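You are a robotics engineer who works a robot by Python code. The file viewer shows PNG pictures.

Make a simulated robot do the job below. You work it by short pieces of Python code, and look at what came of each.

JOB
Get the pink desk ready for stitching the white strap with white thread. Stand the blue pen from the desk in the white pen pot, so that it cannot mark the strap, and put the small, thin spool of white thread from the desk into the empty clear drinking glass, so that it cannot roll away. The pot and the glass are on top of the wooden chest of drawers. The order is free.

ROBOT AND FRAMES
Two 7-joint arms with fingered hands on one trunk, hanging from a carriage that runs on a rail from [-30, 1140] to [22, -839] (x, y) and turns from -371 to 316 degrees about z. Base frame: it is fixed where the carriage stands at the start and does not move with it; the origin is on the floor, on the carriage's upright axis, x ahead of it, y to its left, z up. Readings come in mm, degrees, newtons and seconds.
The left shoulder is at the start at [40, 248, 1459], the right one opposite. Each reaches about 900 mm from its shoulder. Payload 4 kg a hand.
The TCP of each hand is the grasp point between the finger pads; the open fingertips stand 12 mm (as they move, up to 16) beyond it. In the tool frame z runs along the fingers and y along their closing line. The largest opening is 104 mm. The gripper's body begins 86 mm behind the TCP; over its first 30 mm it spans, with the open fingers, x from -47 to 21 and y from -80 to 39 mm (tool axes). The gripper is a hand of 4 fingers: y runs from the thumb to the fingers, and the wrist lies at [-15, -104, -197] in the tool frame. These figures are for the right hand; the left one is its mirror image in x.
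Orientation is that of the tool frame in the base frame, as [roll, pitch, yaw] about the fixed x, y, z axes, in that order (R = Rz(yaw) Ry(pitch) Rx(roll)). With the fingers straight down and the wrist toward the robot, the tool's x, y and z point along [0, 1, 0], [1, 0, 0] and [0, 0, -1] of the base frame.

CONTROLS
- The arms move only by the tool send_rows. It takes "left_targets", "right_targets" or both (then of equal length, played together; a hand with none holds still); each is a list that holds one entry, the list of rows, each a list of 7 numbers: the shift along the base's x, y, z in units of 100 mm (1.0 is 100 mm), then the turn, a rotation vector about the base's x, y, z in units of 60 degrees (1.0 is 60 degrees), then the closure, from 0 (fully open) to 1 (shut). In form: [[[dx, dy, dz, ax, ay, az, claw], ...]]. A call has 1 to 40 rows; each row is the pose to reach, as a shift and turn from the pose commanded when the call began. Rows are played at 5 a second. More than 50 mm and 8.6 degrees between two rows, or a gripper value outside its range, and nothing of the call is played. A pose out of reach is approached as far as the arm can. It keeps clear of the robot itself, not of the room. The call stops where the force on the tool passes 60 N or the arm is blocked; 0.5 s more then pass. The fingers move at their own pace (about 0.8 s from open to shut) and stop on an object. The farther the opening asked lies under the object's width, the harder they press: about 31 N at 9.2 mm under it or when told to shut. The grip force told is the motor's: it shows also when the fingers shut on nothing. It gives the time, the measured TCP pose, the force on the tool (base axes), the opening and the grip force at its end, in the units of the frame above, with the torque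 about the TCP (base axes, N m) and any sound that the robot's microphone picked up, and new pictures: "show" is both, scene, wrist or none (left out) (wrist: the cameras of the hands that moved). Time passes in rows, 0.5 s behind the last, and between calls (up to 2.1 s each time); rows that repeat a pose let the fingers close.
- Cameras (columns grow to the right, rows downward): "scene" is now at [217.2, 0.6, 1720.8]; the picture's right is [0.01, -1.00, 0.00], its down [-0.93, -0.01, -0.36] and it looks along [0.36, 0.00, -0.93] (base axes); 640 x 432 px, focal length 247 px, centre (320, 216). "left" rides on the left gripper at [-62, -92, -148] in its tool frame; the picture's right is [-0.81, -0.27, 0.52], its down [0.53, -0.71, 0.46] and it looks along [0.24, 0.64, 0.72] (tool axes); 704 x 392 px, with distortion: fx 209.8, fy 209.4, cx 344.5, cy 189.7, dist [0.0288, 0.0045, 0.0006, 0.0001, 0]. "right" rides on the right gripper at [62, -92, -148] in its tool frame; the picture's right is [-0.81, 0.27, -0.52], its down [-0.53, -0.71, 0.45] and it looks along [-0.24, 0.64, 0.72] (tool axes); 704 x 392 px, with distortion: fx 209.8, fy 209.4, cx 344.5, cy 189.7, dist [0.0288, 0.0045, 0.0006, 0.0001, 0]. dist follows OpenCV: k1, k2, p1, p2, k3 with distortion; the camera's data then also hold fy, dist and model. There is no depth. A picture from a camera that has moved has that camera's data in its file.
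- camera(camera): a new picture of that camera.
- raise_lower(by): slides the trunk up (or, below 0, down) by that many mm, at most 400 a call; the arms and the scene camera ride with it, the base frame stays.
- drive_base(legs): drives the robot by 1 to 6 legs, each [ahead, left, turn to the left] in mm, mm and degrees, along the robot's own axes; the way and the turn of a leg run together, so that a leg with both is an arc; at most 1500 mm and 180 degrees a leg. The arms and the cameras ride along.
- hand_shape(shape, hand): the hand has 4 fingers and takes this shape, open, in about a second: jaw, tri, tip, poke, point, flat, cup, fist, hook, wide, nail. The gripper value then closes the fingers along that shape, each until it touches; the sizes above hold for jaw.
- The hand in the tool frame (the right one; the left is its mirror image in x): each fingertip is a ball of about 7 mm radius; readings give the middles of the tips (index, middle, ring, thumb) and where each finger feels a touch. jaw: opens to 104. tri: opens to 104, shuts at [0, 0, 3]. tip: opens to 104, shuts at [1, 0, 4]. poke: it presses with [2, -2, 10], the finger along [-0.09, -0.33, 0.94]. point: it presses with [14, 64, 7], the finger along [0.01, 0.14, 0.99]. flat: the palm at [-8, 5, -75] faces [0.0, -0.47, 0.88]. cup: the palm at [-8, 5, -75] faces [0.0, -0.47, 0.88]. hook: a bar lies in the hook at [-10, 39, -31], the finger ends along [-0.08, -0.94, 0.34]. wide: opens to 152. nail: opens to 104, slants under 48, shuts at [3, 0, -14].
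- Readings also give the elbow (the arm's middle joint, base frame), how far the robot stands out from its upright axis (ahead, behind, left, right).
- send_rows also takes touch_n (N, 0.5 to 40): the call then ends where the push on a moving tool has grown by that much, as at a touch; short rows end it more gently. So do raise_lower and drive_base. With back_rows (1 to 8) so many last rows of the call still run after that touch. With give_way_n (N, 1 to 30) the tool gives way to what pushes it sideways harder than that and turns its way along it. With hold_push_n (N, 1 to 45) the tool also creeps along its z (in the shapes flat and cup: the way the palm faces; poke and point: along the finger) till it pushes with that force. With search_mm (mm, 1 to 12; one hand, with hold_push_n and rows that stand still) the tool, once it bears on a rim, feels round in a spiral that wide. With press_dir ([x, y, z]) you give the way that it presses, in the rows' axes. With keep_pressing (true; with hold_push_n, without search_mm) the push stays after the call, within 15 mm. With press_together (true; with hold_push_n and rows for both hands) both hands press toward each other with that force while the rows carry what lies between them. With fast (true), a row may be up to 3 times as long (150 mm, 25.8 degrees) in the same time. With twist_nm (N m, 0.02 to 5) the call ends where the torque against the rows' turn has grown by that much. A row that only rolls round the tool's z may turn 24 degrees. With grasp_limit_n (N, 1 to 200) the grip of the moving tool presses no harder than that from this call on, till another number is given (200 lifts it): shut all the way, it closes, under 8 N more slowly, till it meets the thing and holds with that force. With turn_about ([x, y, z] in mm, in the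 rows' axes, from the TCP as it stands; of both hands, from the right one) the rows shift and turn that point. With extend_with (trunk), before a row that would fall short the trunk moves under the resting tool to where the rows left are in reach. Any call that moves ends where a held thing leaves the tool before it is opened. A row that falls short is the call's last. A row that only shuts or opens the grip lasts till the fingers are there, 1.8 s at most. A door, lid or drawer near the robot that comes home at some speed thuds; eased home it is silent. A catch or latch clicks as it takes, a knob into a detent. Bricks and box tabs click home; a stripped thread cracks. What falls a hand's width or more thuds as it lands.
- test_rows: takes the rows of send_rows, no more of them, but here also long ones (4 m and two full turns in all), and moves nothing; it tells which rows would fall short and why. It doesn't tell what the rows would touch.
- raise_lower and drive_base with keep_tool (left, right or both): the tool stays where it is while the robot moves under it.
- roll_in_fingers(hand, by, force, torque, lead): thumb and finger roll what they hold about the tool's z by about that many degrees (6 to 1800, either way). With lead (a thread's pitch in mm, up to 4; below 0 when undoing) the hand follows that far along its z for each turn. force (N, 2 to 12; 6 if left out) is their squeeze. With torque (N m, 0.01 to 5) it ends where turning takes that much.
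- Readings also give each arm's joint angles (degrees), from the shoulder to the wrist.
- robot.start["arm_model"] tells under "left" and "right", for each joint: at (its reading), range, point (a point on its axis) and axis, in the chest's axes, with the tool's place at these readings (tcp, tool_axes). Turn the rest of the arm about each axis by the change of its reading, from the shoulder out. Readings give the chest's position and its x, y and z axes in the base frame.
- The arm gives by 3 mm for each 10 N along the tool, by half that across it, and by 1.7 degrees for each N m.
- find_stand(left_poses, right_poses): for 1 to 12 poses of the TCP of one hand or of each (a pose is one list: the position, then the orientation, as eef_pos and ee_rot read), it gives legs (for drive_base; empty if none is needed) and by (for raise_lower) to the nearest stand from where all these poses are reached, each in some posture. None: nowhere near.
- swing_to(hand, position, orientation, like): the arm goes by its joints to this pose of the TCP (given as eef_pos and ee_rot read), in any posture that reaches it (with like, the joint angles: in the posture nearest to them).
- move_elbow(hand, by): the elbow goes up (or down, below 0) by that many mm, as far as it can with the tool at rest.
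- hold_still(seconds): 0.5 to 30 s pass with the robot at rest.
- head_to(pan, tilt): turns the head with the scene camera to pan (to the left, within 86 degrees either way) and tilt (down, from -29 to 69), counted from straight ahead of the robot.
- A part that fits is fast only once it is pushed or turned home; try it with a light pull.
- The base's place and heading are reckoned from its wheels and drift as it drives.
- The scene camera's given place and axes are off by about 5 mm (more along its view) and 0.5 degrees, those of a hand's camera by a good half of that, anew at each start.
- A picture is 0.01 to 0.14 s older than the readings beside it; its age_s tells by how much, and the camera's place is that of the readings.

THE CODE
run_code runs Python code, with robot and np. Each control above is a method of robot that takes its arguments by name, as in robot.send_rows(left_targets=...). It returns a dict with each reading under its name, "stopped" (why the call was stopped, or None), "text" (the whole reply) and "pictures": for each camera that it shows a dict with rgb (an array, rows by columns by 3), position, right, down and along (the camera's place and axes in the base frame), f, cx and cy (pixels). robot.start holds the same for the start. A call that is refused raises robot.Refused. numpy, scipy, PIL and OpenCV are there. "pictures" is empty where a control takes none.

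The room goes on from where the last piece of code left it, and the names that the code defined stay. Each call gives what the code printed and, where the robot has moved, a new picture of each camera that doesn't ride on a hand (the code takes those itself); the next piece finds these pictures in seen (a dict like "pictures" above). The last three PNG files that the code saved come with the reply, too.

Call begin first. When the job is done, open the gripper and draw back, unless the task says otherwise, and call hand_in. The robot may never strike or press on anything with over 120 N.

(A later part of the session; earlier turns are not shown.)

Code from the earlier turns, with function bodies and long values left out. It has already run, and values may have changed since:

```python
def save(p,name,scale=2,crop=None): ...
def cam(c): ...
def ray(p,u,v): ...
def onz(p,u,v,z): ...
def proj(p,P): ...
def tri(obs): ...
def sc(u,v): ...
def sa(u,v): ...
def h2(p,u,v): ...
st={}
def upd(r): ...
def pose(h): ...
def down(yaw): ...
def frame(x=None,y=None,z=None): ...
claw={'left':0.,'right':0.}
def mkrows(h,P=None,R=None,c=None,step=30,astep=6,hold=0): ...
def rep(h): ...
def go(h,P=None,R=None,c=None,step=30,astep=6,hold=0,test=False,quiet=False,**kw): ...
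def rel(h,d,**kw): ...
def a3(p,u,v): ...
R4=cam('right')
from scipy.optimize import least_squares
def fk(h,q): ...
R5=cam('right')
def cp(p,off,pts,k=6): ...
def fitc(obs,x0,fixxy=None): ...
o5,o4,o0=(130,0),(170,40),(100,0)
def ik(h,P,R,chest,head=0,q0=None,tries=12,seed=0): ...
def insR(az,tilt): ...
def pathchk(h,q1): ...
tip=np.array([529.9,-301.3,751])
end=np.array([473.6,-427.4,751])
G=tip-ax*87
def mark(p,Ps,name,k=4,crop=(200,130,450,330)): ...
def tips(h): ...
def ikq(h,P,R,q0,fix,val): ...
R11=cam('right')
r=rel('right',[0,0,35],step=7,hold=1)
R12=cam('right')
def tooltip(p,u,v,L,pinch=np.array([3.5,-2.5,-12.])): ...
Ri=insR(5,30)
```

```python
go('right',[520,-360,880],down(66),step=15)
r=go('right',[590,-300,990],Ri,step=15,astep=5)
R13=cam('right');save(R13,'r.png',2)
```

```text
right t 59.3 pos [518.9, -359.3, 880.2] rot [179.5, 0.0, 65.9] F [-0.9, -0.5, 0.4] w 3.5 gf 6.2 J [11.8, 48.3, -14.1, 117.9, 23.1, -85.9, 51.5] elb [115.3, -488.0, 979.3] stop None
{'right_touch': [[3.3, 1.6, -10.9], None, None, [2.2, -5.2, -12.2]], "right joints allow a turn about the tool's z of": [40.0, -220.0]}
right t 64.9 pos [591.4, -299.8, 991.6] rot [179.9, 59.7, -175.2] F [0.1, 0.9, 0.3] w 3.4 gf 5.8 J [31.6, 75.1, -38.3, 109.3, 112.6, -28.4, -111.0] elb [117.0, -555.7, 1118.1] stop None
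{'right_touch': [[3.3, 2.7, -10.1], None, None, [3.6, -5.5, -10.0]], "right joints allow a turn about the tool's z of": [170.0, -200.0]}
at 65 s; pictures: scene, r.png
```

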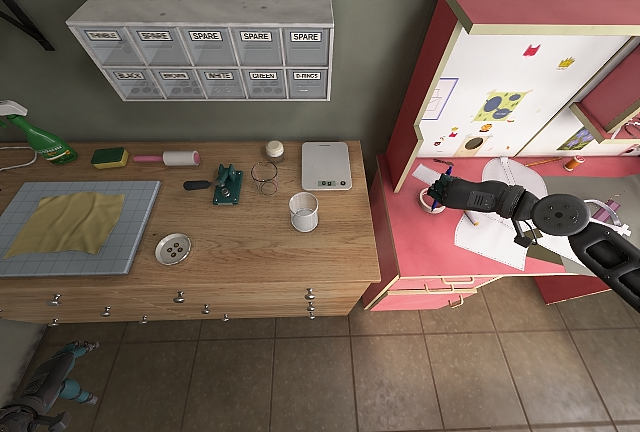

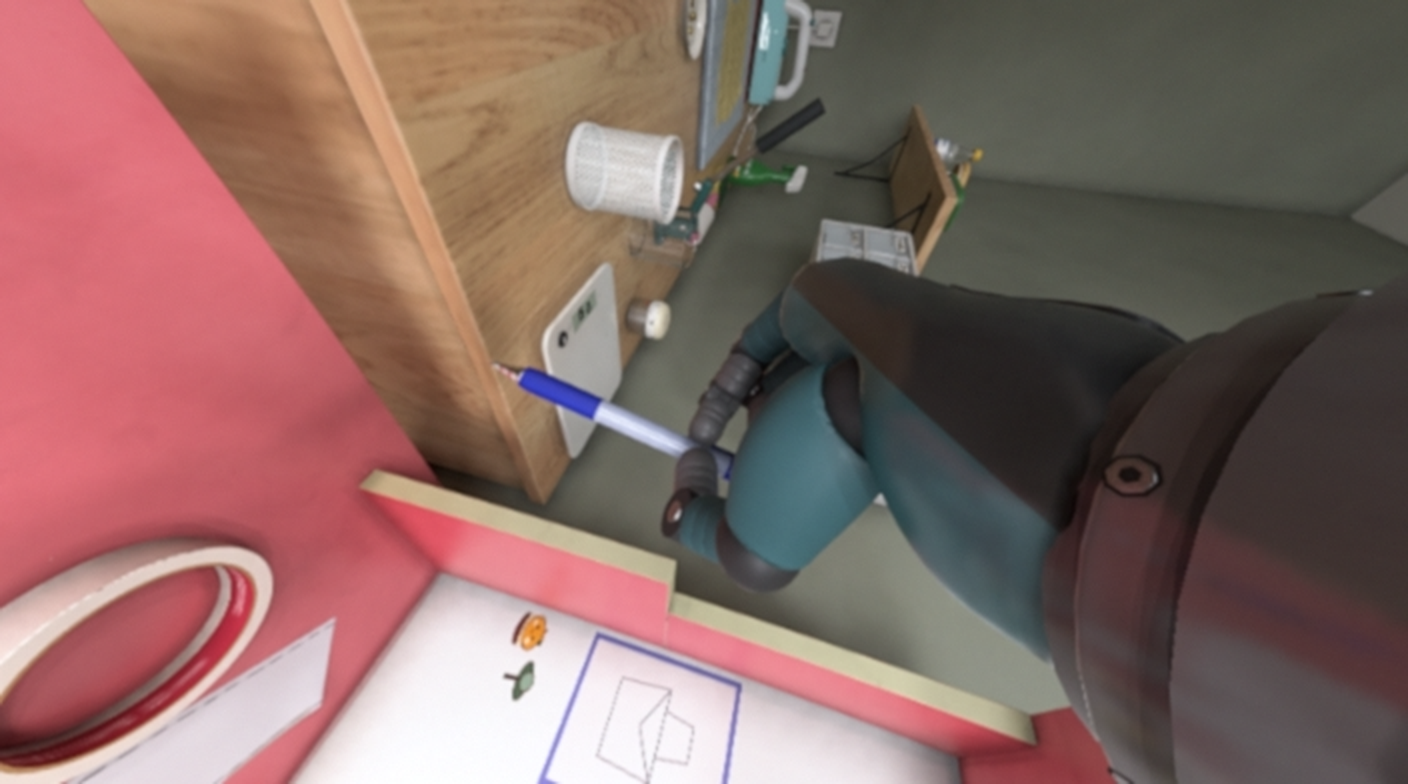

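```python
tt=tooltip(R13,494/2-.5,366/2-.5,88)[2];print(tt)
pot=np.array([596,35,888.])
off=Ri.apply(tt);print(off,Ri.apply([3.5,-2.5,-12]))
T=pot+[8,0,28]-off;print(T)
t=go('right',T,Ri,step=20,test=True)
if t['text'].startswith('every'):
    r=go('right',T,Ri,step=20,hold=1)
    R14=cam('right');S4=cam('scene')
    cir=[pot+[39*np.cos(a),39*np.sin(a),0] for a in np.linspace(0,6.28,16)]
    mark(R14,cir+[pose('right')[0]+pose('right')[1].apply(tt)],'r.png',4,(100,60,420,320));mark(S4,cir,'s.png',8,(250,150,390,270))
```

```text
[88.32 -2.5   8.41]
[-36.52  -5.7  -80.7 ] [-11.88  -3.55   2.97]
[640.52  40.7  996.7 ]
every row is in reach
right fingertips at the last pose, as now bent (base frame): [[625.0, 46.0, 999.0], [594.0, 34.0, 1033.0], [597.0, 33.0, 1050.0], [627.0, 28.0, 1001.0]]
right t 69.2 pos [640.0, 39.2, 995.5] rot [179.7, 60.0, -175.4] F [0.9, 0.5, -0.5] w 3.4 gf 6.0 J [51.5, 23.8, -56.3, 99.4, 38.2, -43.8, -52.1] elb [289.1, -355.3, 1013.8] stop None
{'right_touch': [[1.4, 2.2, -10.0], None, None, [2.5, -5.4, -10.2]], "right joints allow a turn about the tool's z of": [60.0, -210.0]}
at 69 s; pictures: scene, r.png, s.png
```

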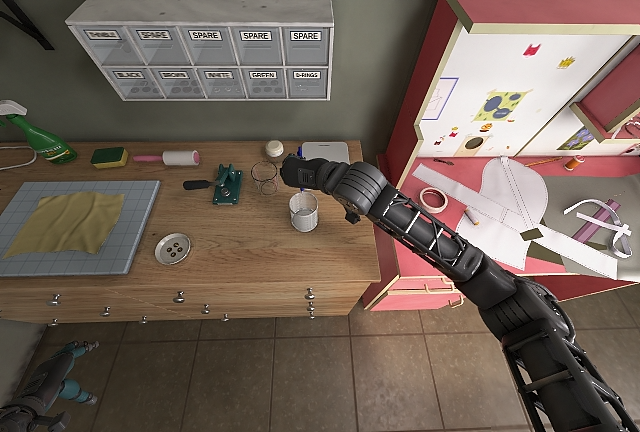

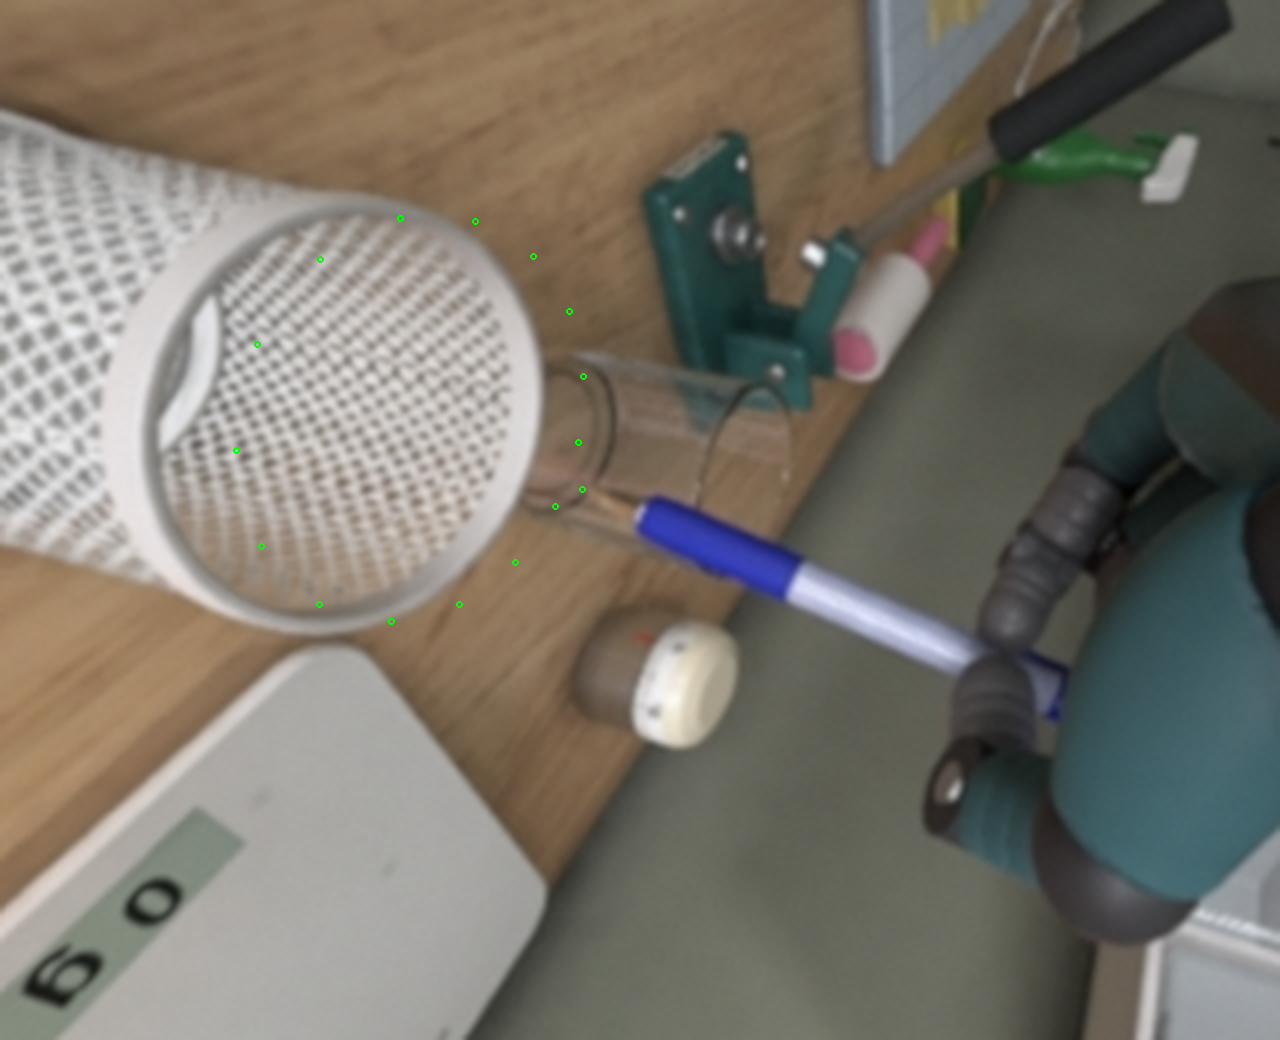

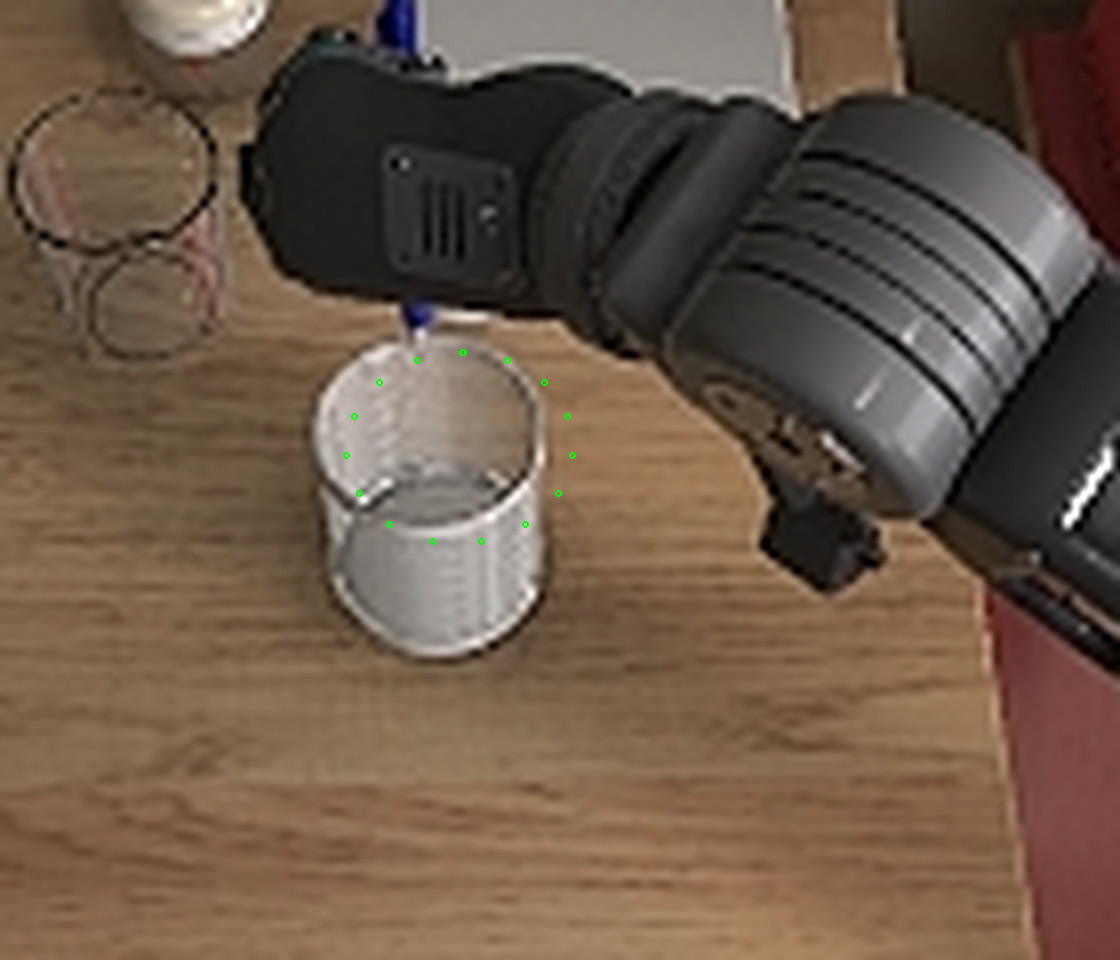

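```python
p14=cp(R14,(100,60),[(370,200),(480,250),(537,390),(470,558),(330,625),(200,572),(143,450),(190,290),(270,220)],4)
print(fitc(p14,[596,35,880,39]))
potall=cp(R5,o5,[(700,740),(850,785),(960,930),(900,1045),(790,1073),(640,1030),(535,890),(570,780)])+cp(R4,o4,[(380,558),(520,610),(590,720),(540,808),(440,832),(300,785),(230,690),(270,595)])
print(fitc(p14+potall,[596,35,880,39]))
for z in (875,880,885):
    pts=np.array([onz(*o,z)[:2] for o in p14]);r_=least_squares(lambda x:np.linalg.norm(pts-x[:2],axis=1)-x[2],[596,35,39]);print(z,r_.x,np.std(r_.fun))
print(tooltip(R14,585/4+100-.5,488/4+60-.5,88))
print('scene pot',[onz(S4,430/8+250-.5,433/8+150-.5,z) for z in(875,885)],'tip',onz(S4,417/8+250-.5,355/8+150-.5,915))
```

```text
(array([ 488. ,  -65.8, 1015.4,    0. ]), np.float64(6.04651984950398e-07))
(array([611.37,  44.14, 860.26,  44.05]), np.float64(1.964633631001726))
875 [597.32  33.49  40.69] 0.26851694302672463
880 [593.43  29.95  39.24] 0.2589543738306264
885 [589.53  26.41  37.79] 0.24939180463450547
(array([ 79.6 , -32.21, -44.71]), array([88.54, -0.68, 10.55]), array([88.02, -2.5 ,  7.35]))
scene pot [array([609.44,  46.64, 875.  ]), array([602.95,  45.84, 885.  ])] tip [614.83  48.86 915.  ]
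at 69 s; pictures: none, as the robot has not moved
```

```python
r=go('right',[621,35,915],Ri,step=8,touch_n=2.5)
R15=cam('right');save(R15,'r.png',4,(100,60,420,320));save(cam('scene'),'s.png',8,(250,150,390,270))
```

```text
right t 72.9 pos [620.8, 35.4, 915.0] rot [-179.0, 60.0, -174.3] F [0.6, 0.8, 0.3] w 3.4 gf 5.2 J [43.2, 25.2, -58.6, 98.9, 31.0, -36.8, -51.5] elb [260.5, -363.4, 977.7] stop None
{'right_touch': [[1.9, 2.9, -10.1], None, None, [1.9, -6.1, -10.2]], "right joints allow a turn about the tool's z of": [60.0, -220.0]}
at 73 s; pictures: scene, r.png, s.png
```

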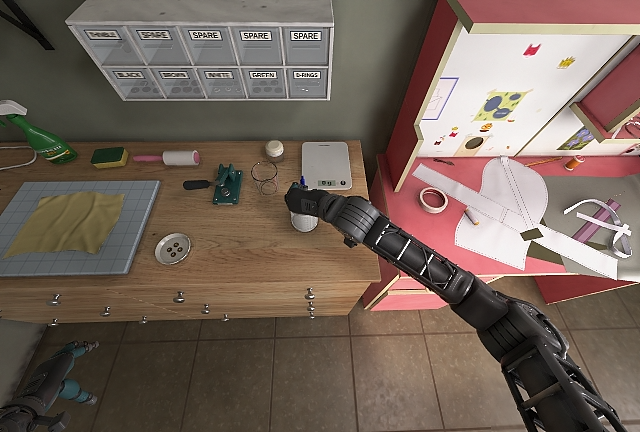

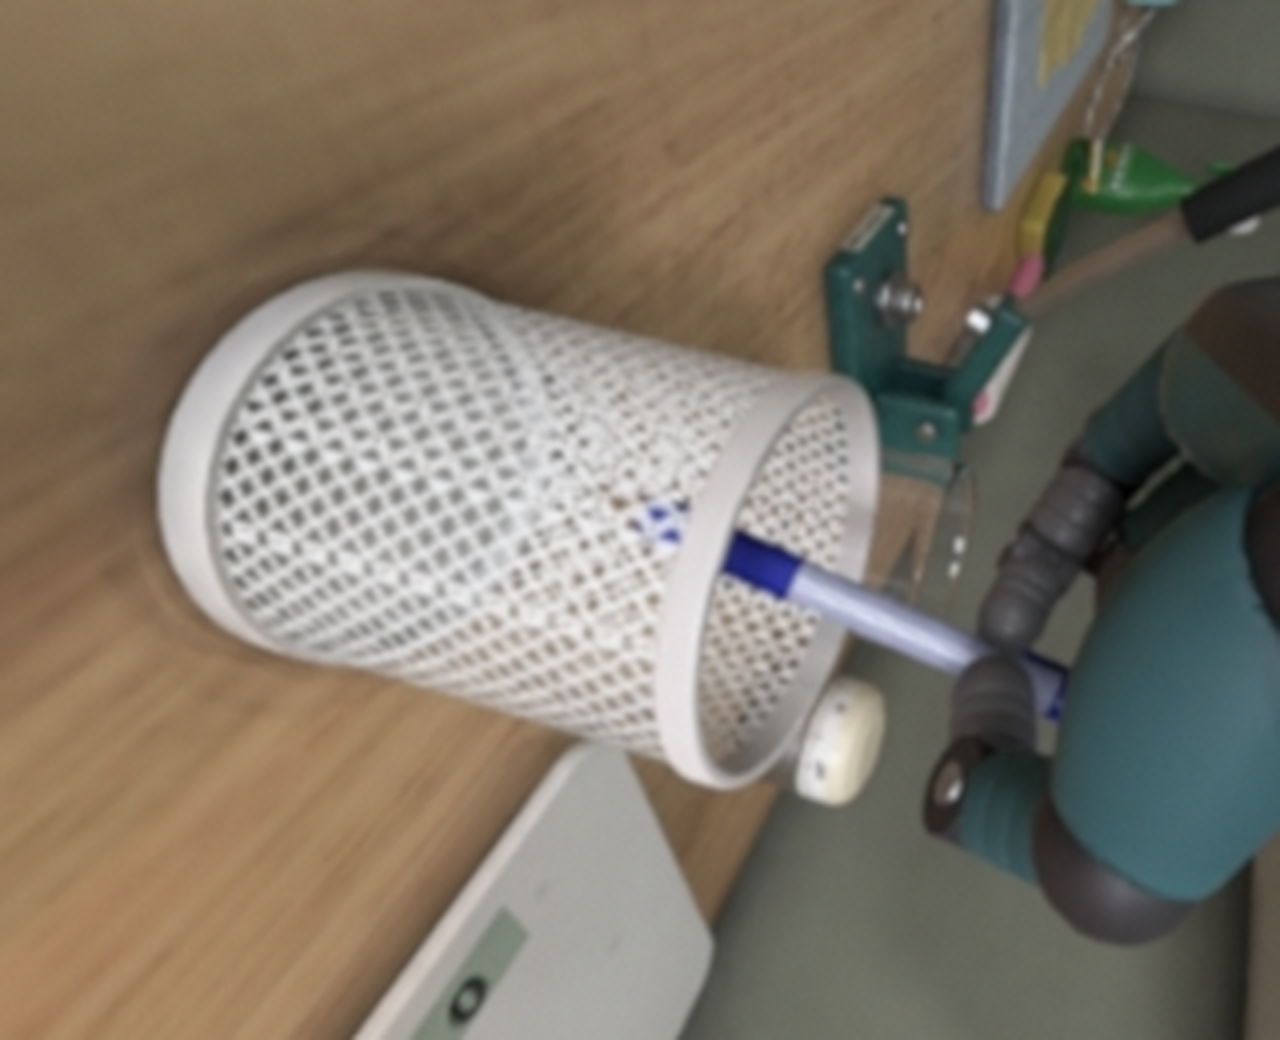

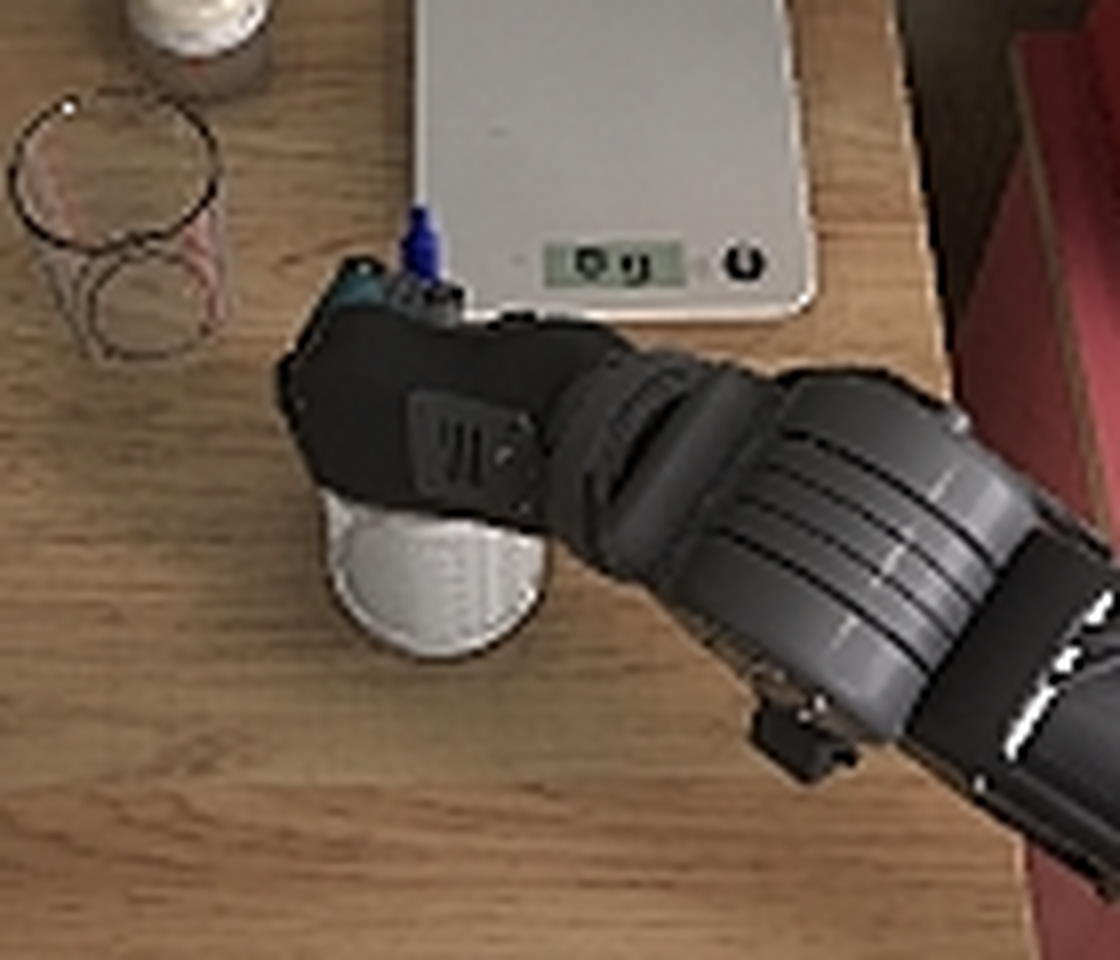

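```python
p15=cp(R15,(100,60),[(835,380),(876,470),(850,630),(790,740),(730,782),(697,700),(725,550),(785,420)],4)
print(fitc(p14+p15,[596,35,880,39]))
r=go('right',[617,35,890],Ri,step=4,touch_n=2)
R16=cam('right');save(R16,'r.png',4,(100,60,420,320))
```

```text
(array([591.75,  28.74, 881.96,  38.72]), np.float64(0.8121450412737088))
right t 74.8 pos [617.9, 35.2, 890.1] rot [-179.9, 60.1, -174.6] F [-0.2, 0.3, 0.1] w 3.4 gf 6.2 J [41.0, 25.3, -59.4, 97.4, 29.8, -33.3, -51.9] elb [252.2, -363.3, 969.0] stop None
{'right_touch': [[2.1, 1.9, -10.2], None, None, [1.9, -6.2, -9.3]], "right joints allow a turn about the tool's z of": [60.0, -220.0]}
at 75 s; pictures: scene, r.png
```

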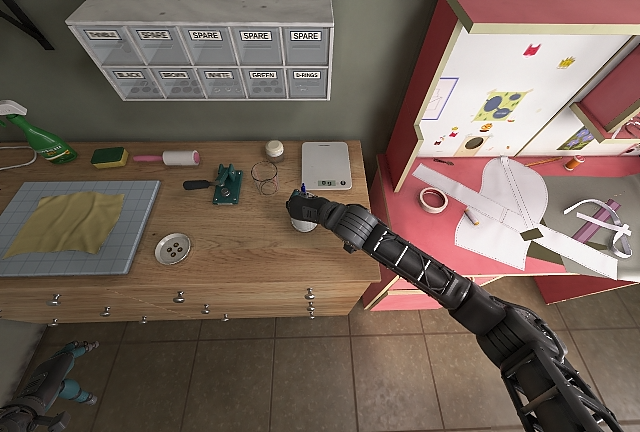

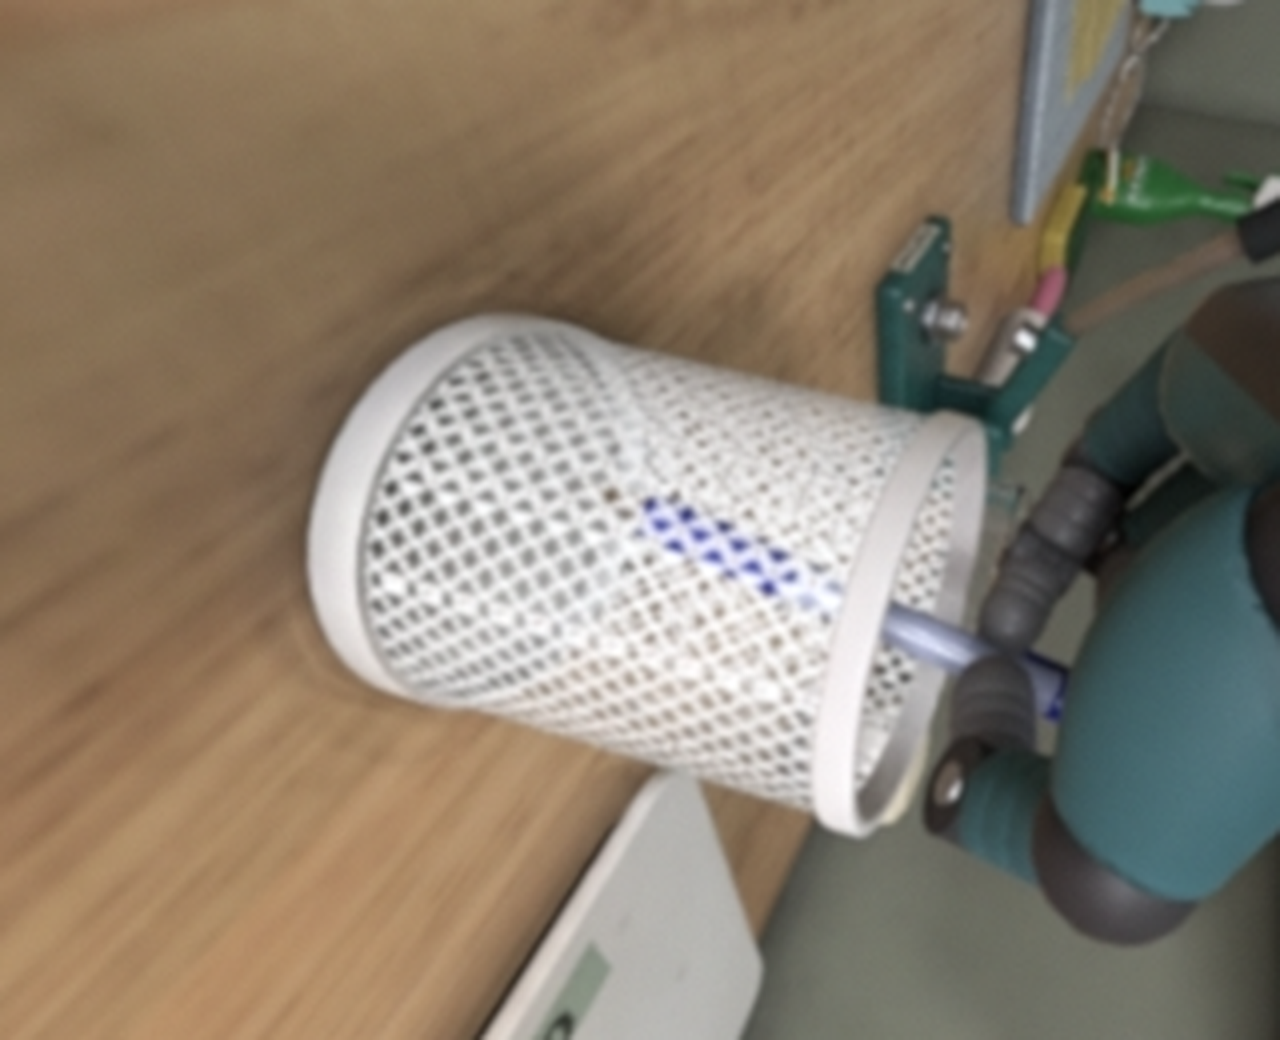

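```python
r=go('right',[617,35,886],Ri,step=2,touch_n=2)
r=go('right',c=0.72,hold=4)
R17=cam('right');save(R17,'r.png',4,(100,60,420,320))
```

```text
right t 75.9 pos [615.5, 36.0, 885.4] rot [179.2, 60.2, -175.5] F [0.1, 0.0, -1.6] w 3.4 gf 5.5 J [40.4, 25.4, -59.3, 97.2, 29.6, -32.5, -51.8] elb [248.1, -363.7, 971.3] stop None
{'right_touch': [[2.9, 1.8, -10.2], None, None, [2.8, -6.1, -9.2]], "right joints allow a turn about the tool's z of": [60.0, -220.0]}
right t 77.9 pos [615.6, 35.9, 885.3] rot [179.2, 60.2, -175.5] F [0.1, -0.8, 0.3] w 29.6 gf 0.0 J [40.4, 25.4, -59.3, 97.2, 29.6, -32.5, -51.8] elb [248.1, -363.7, 971.3] stop None
{'left_mean force': [-0.12, -0.05, -0.03], 'right_mean force': [-0.05, 0.04, -0.13], "right joints allow a turn about the tool's z of": [60.0, -220.0]}
at 78 s; pictures: scene, r.png
```

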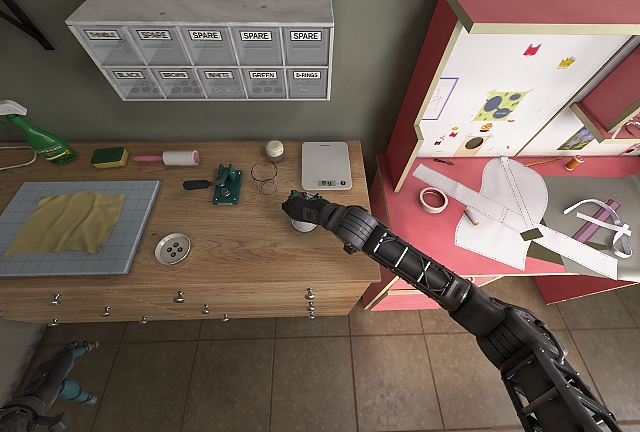

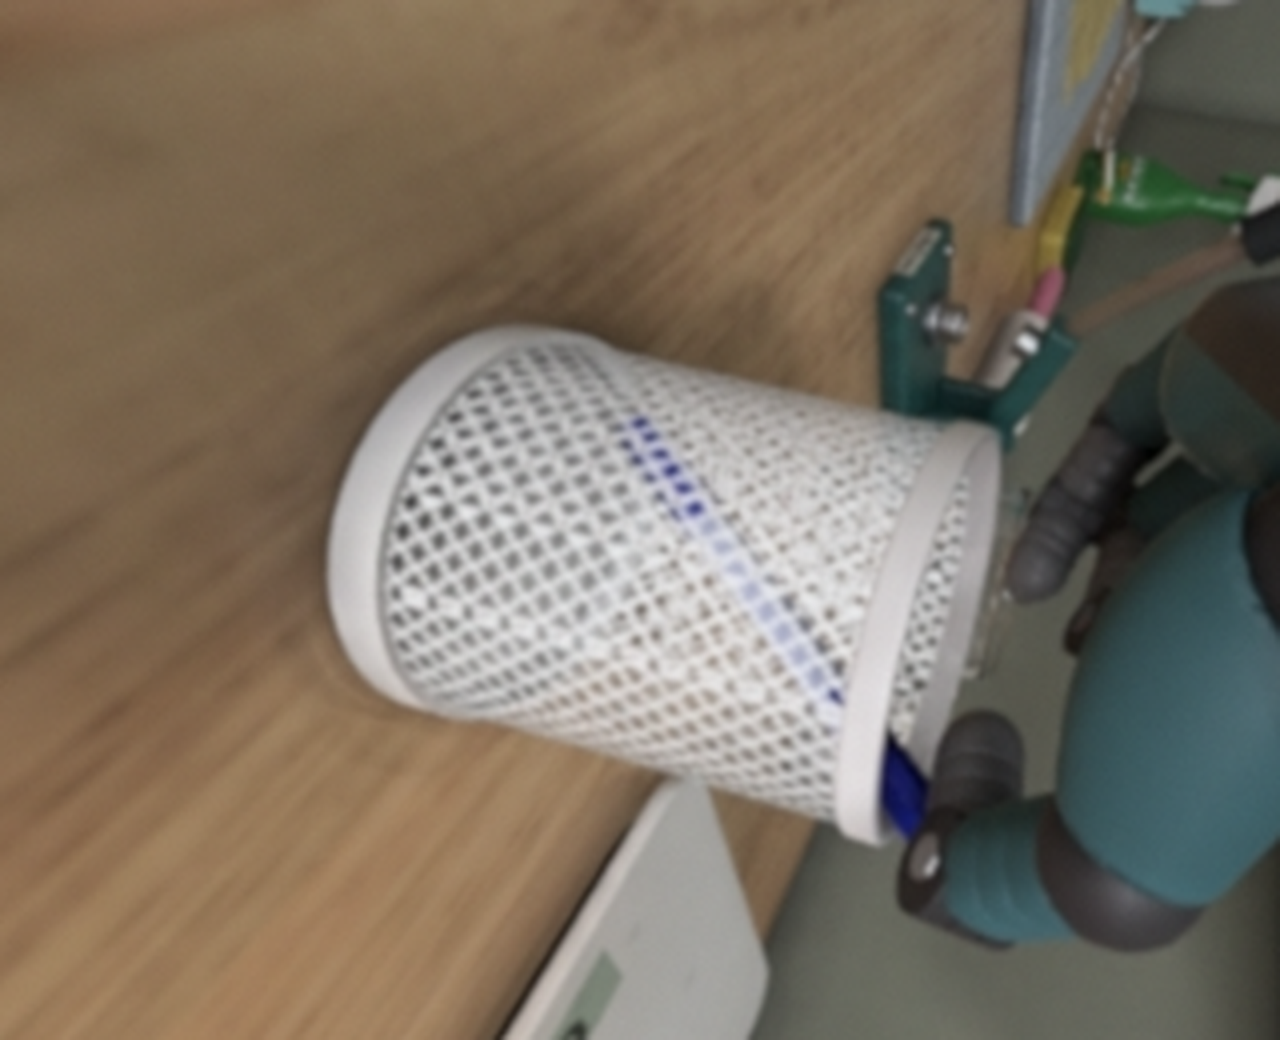

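```python
r=rel('right',[-20,0,40],step=8,touch_n=3)
r=rel('right',[10,0,75],step=20)
R18=cam('right');save(R18,'r.png',4,(100,60,420,320))
go('right',[600,-200,1020],Ri)
S5=cam('scene');save(S5,'s.png',8,(230,130,370,250))
```

```text
right t 80.2 pos [595.7, 37.2, 925.9] rot [179.2, 60.2, -175.5] F [-0.1, -0.5, 0.4] w 29.6 gf 0.1 J [41.0, 27.0, -57.6, 104.8, 29.0, -39.0, -49.0] elb [249.1, -374.1, 977.5] stop None
{"right joints allow a turn about the tool's z of": [60.0, -220.0]}
right t 81.5 pos [606.1, 35.4, 1001.2] rot [179.2, 60.2, -175.5] F [0.4, 0.4, 0.6] w 29.6 gf 0.0 J [48.6, 26.6, -55.4, 107.2, 35.5, -46.5, -48.7] elb [277.9, -371.3, 1005.1] stop None
{"right joints allow a turn about the tool's z of": [60.0, -220.0]}
right t 83.6 pos [599.7, -200.0, 1019.9] rot [179.9, 59.7, -175.3] F [0.2, -0.9, 0.3] w 29.6 gf 0.1 J [43.1, 63.7, -45.1, 114.8, 79.8, -32.7, -77.8] elb [166.1, -532.1, 1087.0] stop None
{"right joints allow a turn about the tool's z of": [90.0, -210.0]}
at 84 s; pictures: scene, r.png, s.png
```

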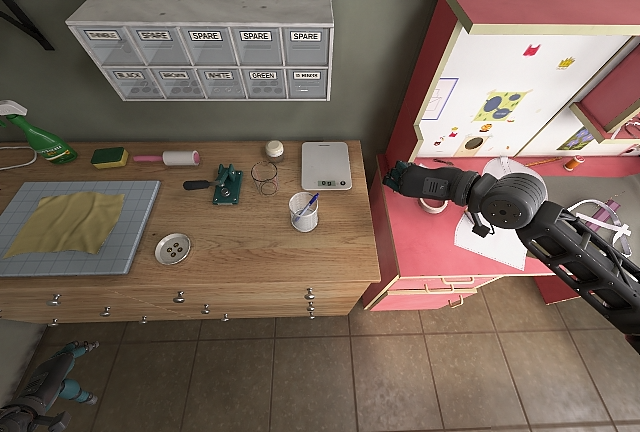

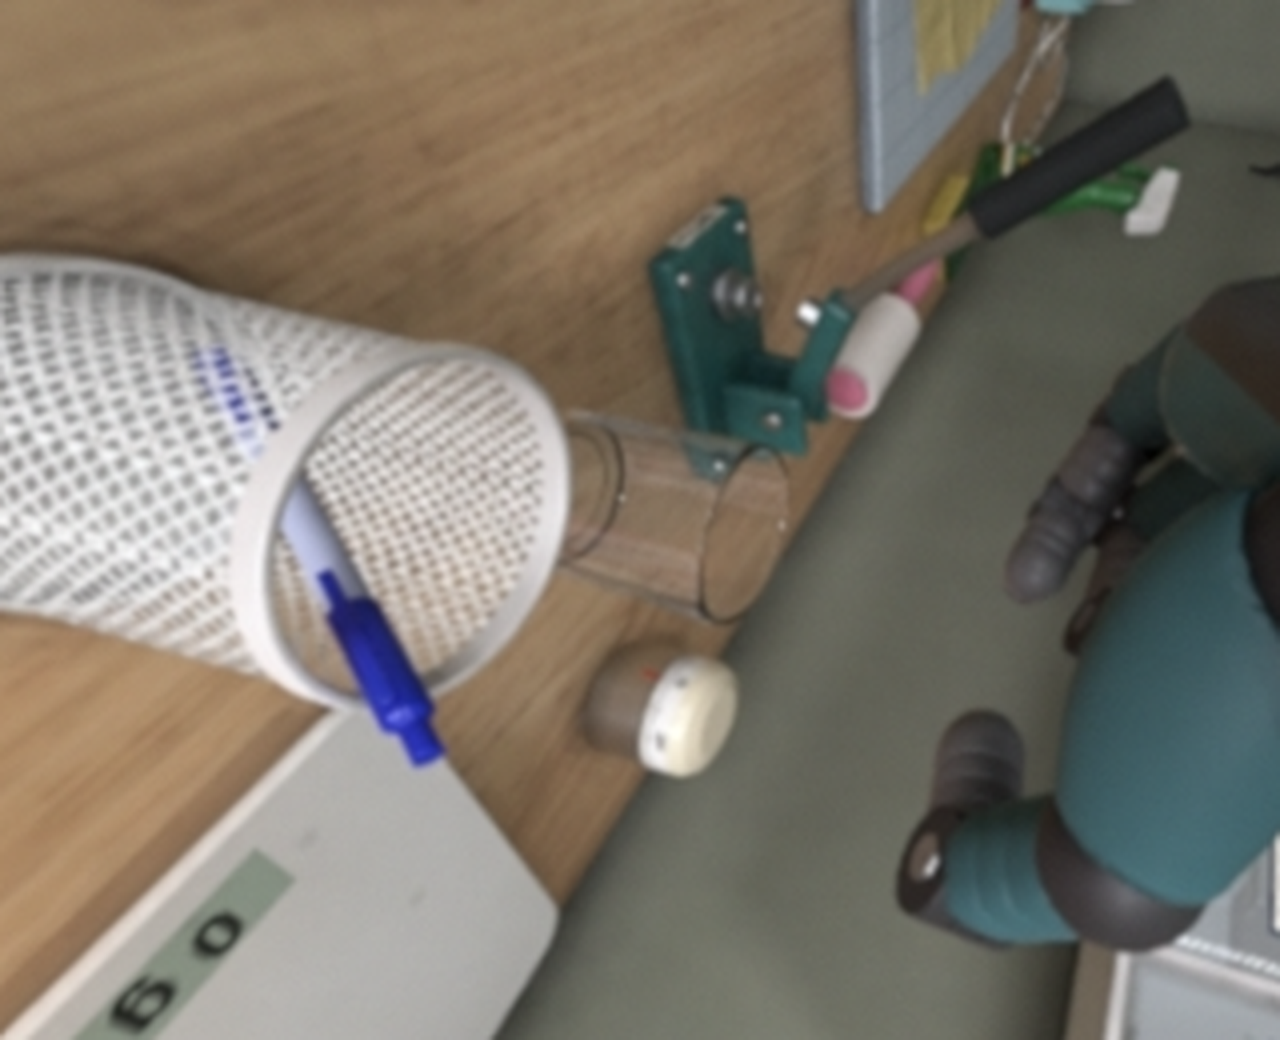

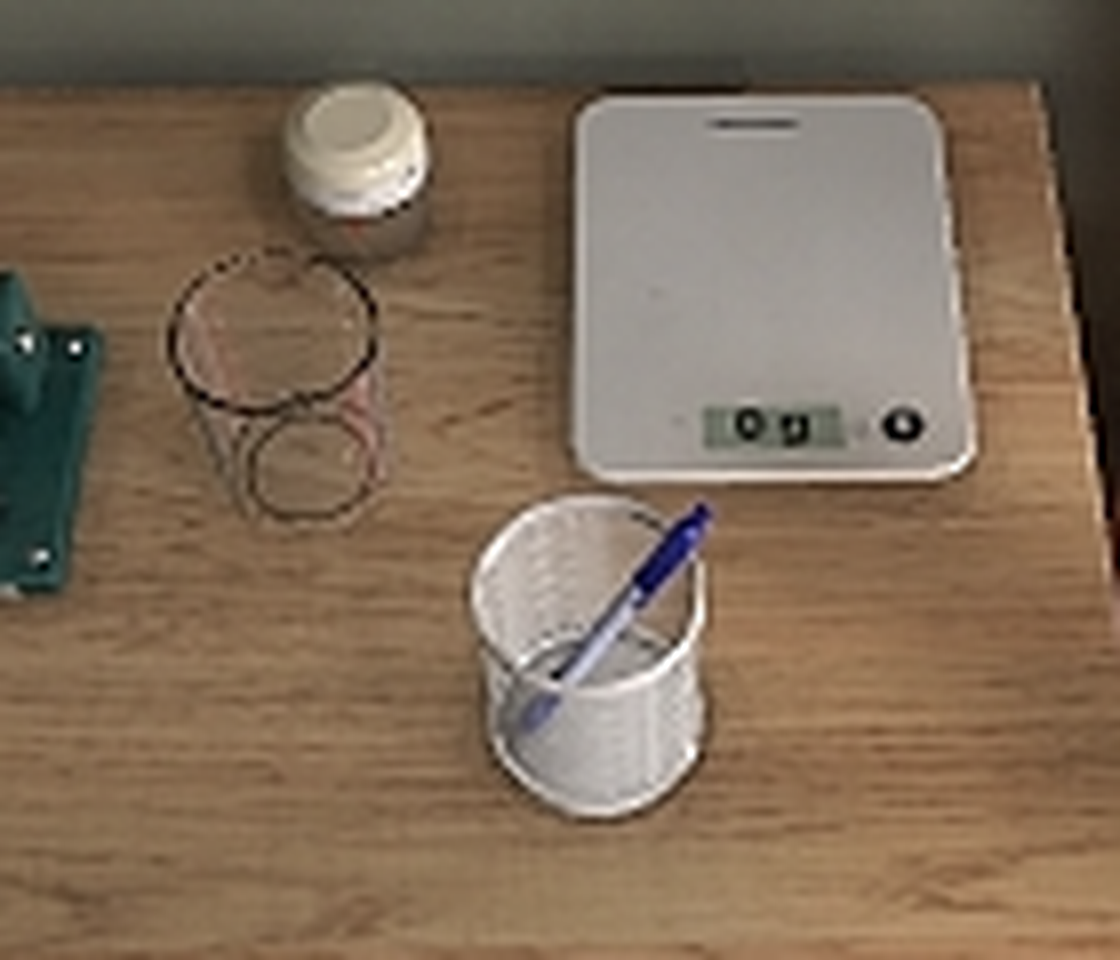

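```python
for cy in (-200,-300,-400):
    print(cy,ik('right',[612,-522,752],insR(19.5,48),[7,cy,1191],tries=3))
go('right',[570,-200,1000],insR(15,40))
r=upd(robot.hand_shape(shape='tip',hand='right'));claw['right']=0.;print(st['right_fingertips'])
r=upd(robot.drive_base(legs=[[7,-300,0]]));rep('right');print(st['robot x, y, heading'],st['chest position'])
S6=r['pictures']['scene'];save(S6,'s.png',3)
```

```text
-200 [(array([ 48.,  54., -70.,  66., -45.,  50.,  32.]), 64, array([ 213., -693., 1055.])), (array([ 83.,  -5., 132.,  66., 117.,  89., -19.]), 15, array([ 368., -445., 1134.])), (array([  26.,    9.,   23.,   66.,   51.,  -94., -145.]), 21, array([ 213., -513.,  918.]))]
-300 [(array([ 44.,  48., -64.,  75., -61.,  43.,  48.]), 69, array([ 220., -772., 1028.])), (array([ 90., -14., 141.,  75., 117.,  80., -21.]), 6, array([ 367., -489., 1168.])), (array([  20.,    8.,    9.,   75.,   56.,  -84., -134.]), 31, array([ 186., -596.,  900.]))]
-400 [(array([ 49.,  41., -73.,  79., -70.,  34.,  61.]), 64, array([ 251., -839., 1023.])), (array([  19.,    8.,   -7.,   79.,   58.,  -73., -124.]), 31, array([ 181., -688.,  897.]))]
right t 84.7 pos [569.5, -200.2, 1000.6] rot [-179.9, 50.2, -164.9] F [-0.2, -0.2, -0.7] w 29.6 gf 0.0 J [44.0, 63.8, -44.0, 111.4, 99.5, -45.0, -93.4] elb [169.6, -529.3, 1088.5] stop None
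{"right joints allow a turn about the tool's z of": [30.0, -200.0]}
[[0.3, 58.7, 2.0], [-9.0, -3.8, -47.8], [-24.9, -6.6, -55.3], [1.5, -57.6, 2.1]]
right t 88.3 pos [576.4, -501.3, 999.6] rot [-179.8, 50.2, -164.9] F [0.0, -0.3, 0.3] w 96.3 gf 0.0 J [44.0, 63.8, -44.1, 111.4, 99.3, -44.9, -93.4] elb [177.3, -827.7, 1090.2] stop None
[5.9, -303.2, -0.1] [7.9, -299.9, 1191.6]
at 88 s; pictures: scene, s.png
```

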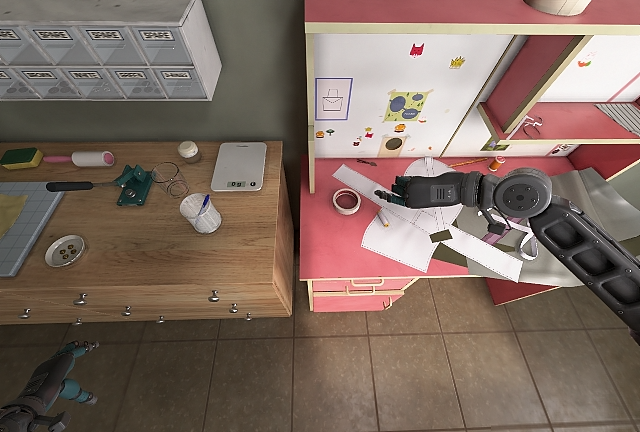

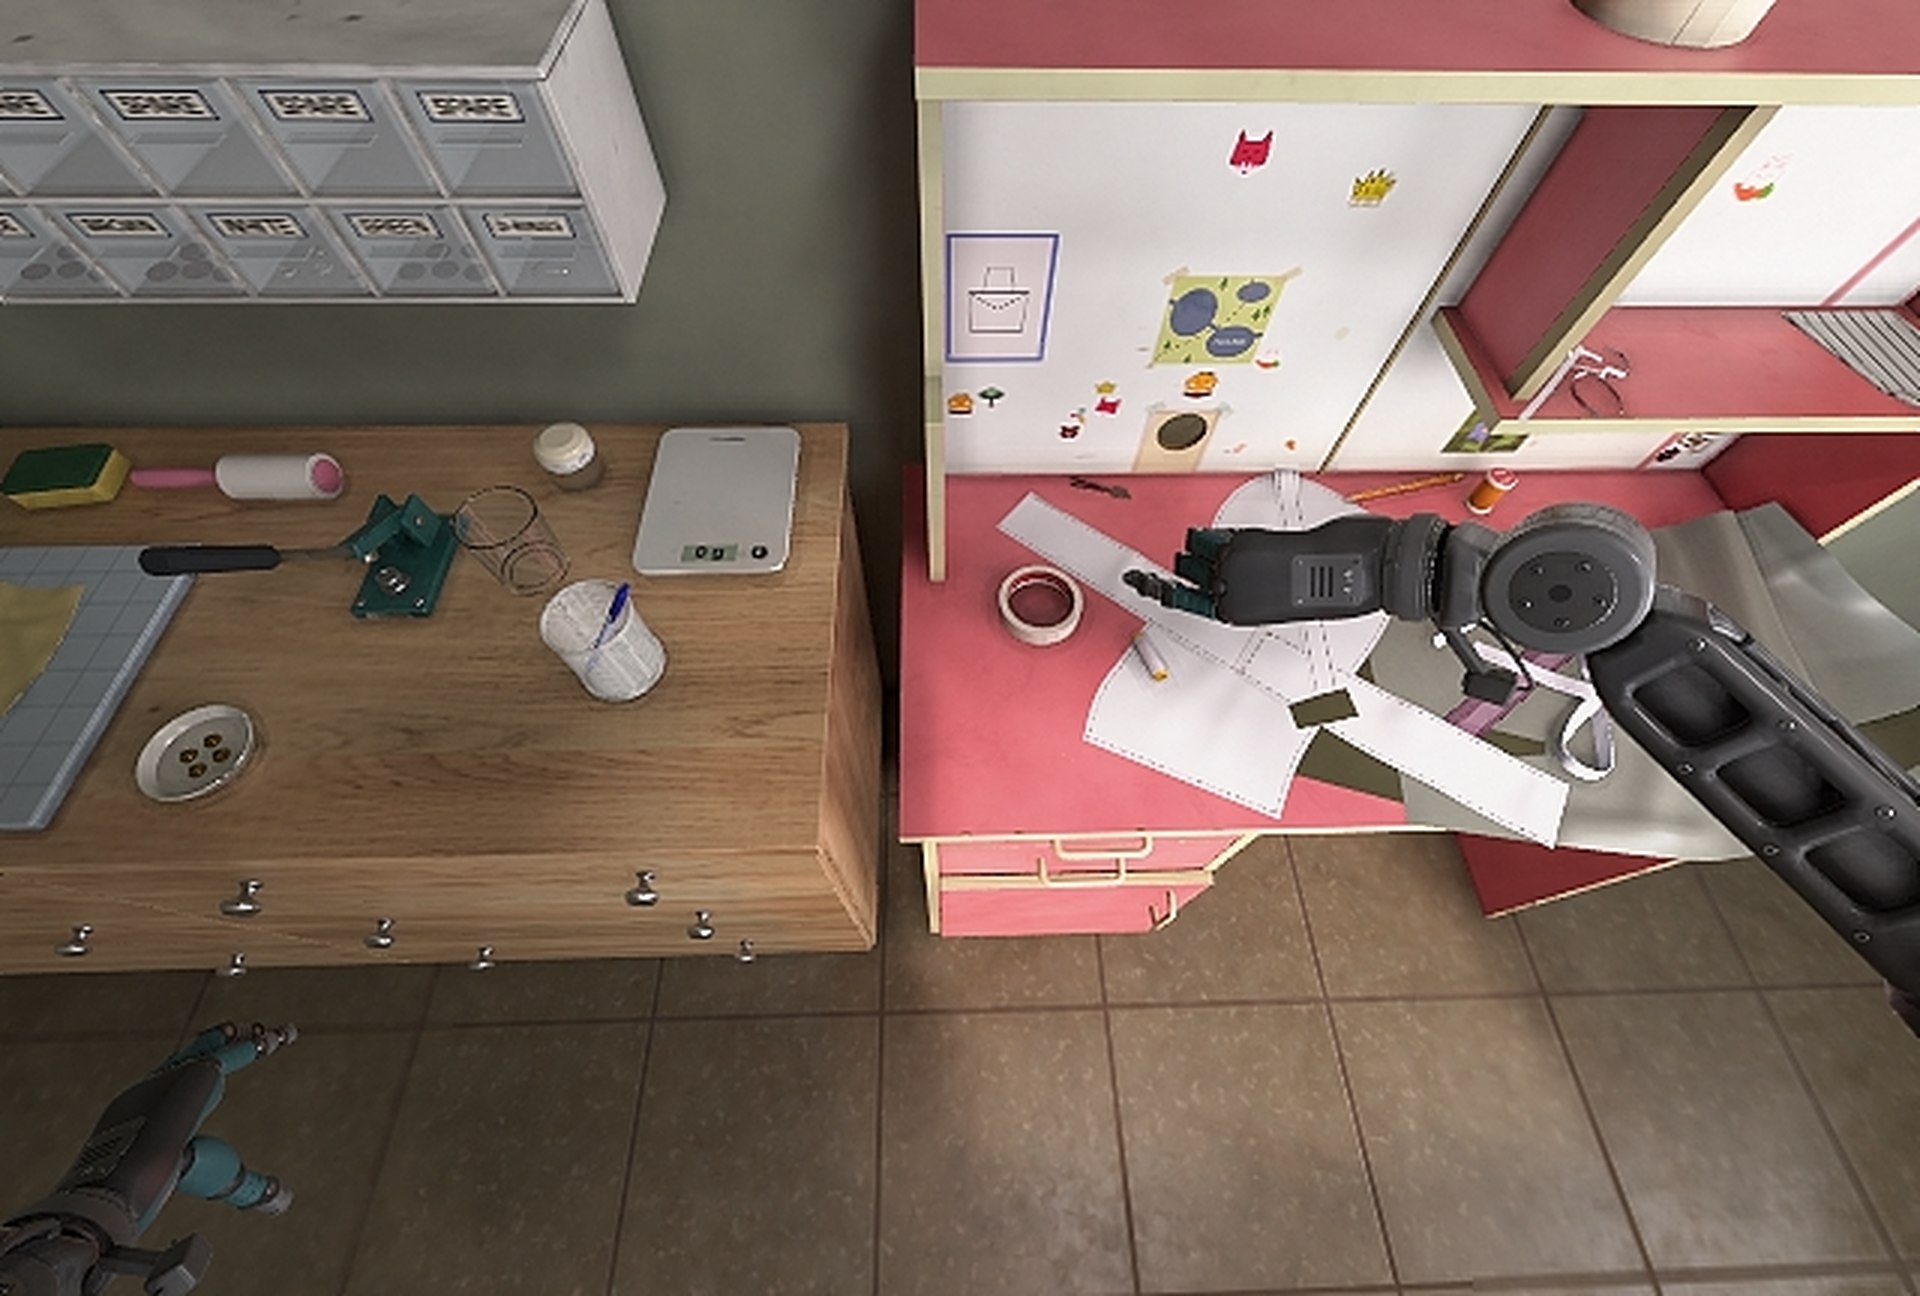

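```python
Rg=insR(19.5,48)
t=go('right',[612,-522,745],Rg,test=True)
go('right',[600,-520,880],Rg,c=0.68);print(st['right_fingertips']);Q1=cam('right');save(Q1,'q1.png')
go('right',[590,-530,800],Rg,step=20);Q2=cam('right');save(Q2,'q2.png')
```

```text
every row is in reach
right fingertips at the last pose, as now bent (base frame): [[595.0, -466.0, 744.0], [591.0, -533.0, 787.0], [598.0, -533.0, 803.0], [634.0, -576.0, 744.0]]
right t 92.0 pos [600.8, -519.1, 880.3] rot [-180.0, 41.9, -160.4] F [0.2, 0.5, 1.2] w 34.5 gf 0.0 J [40.1, 53.9, -46.7, 92.9, 103.8, -52.6, -110.3] elb [195.9, -797.5, 1045.6] stop None
{"right joints allow a turn about the tool's z of": [60.0, -190.0]}
[[0.7, 22.0, 4.5], [-9.0, -3.8, -47.8], [-26.2, -7.6, -54.9], [-0.1, -25.1, 2.2]]
right t 93.4 pos [589.1, -529.6, 799.0] rot [-179.8, 42.0, -160.3] F [0.5, -0.4, -0.1] w 35.0 gf 0.0 J [33.5, 51.8, -47.7, 87.1, 106.3, -48.3, -121.0] elb [185.8, -791.5, 1020.0] stop None
{"right joints allow a turn about the tool's z of": [240.0, -200.0]}
at 93 s; pictures: scene, q1.png, q2.png
```

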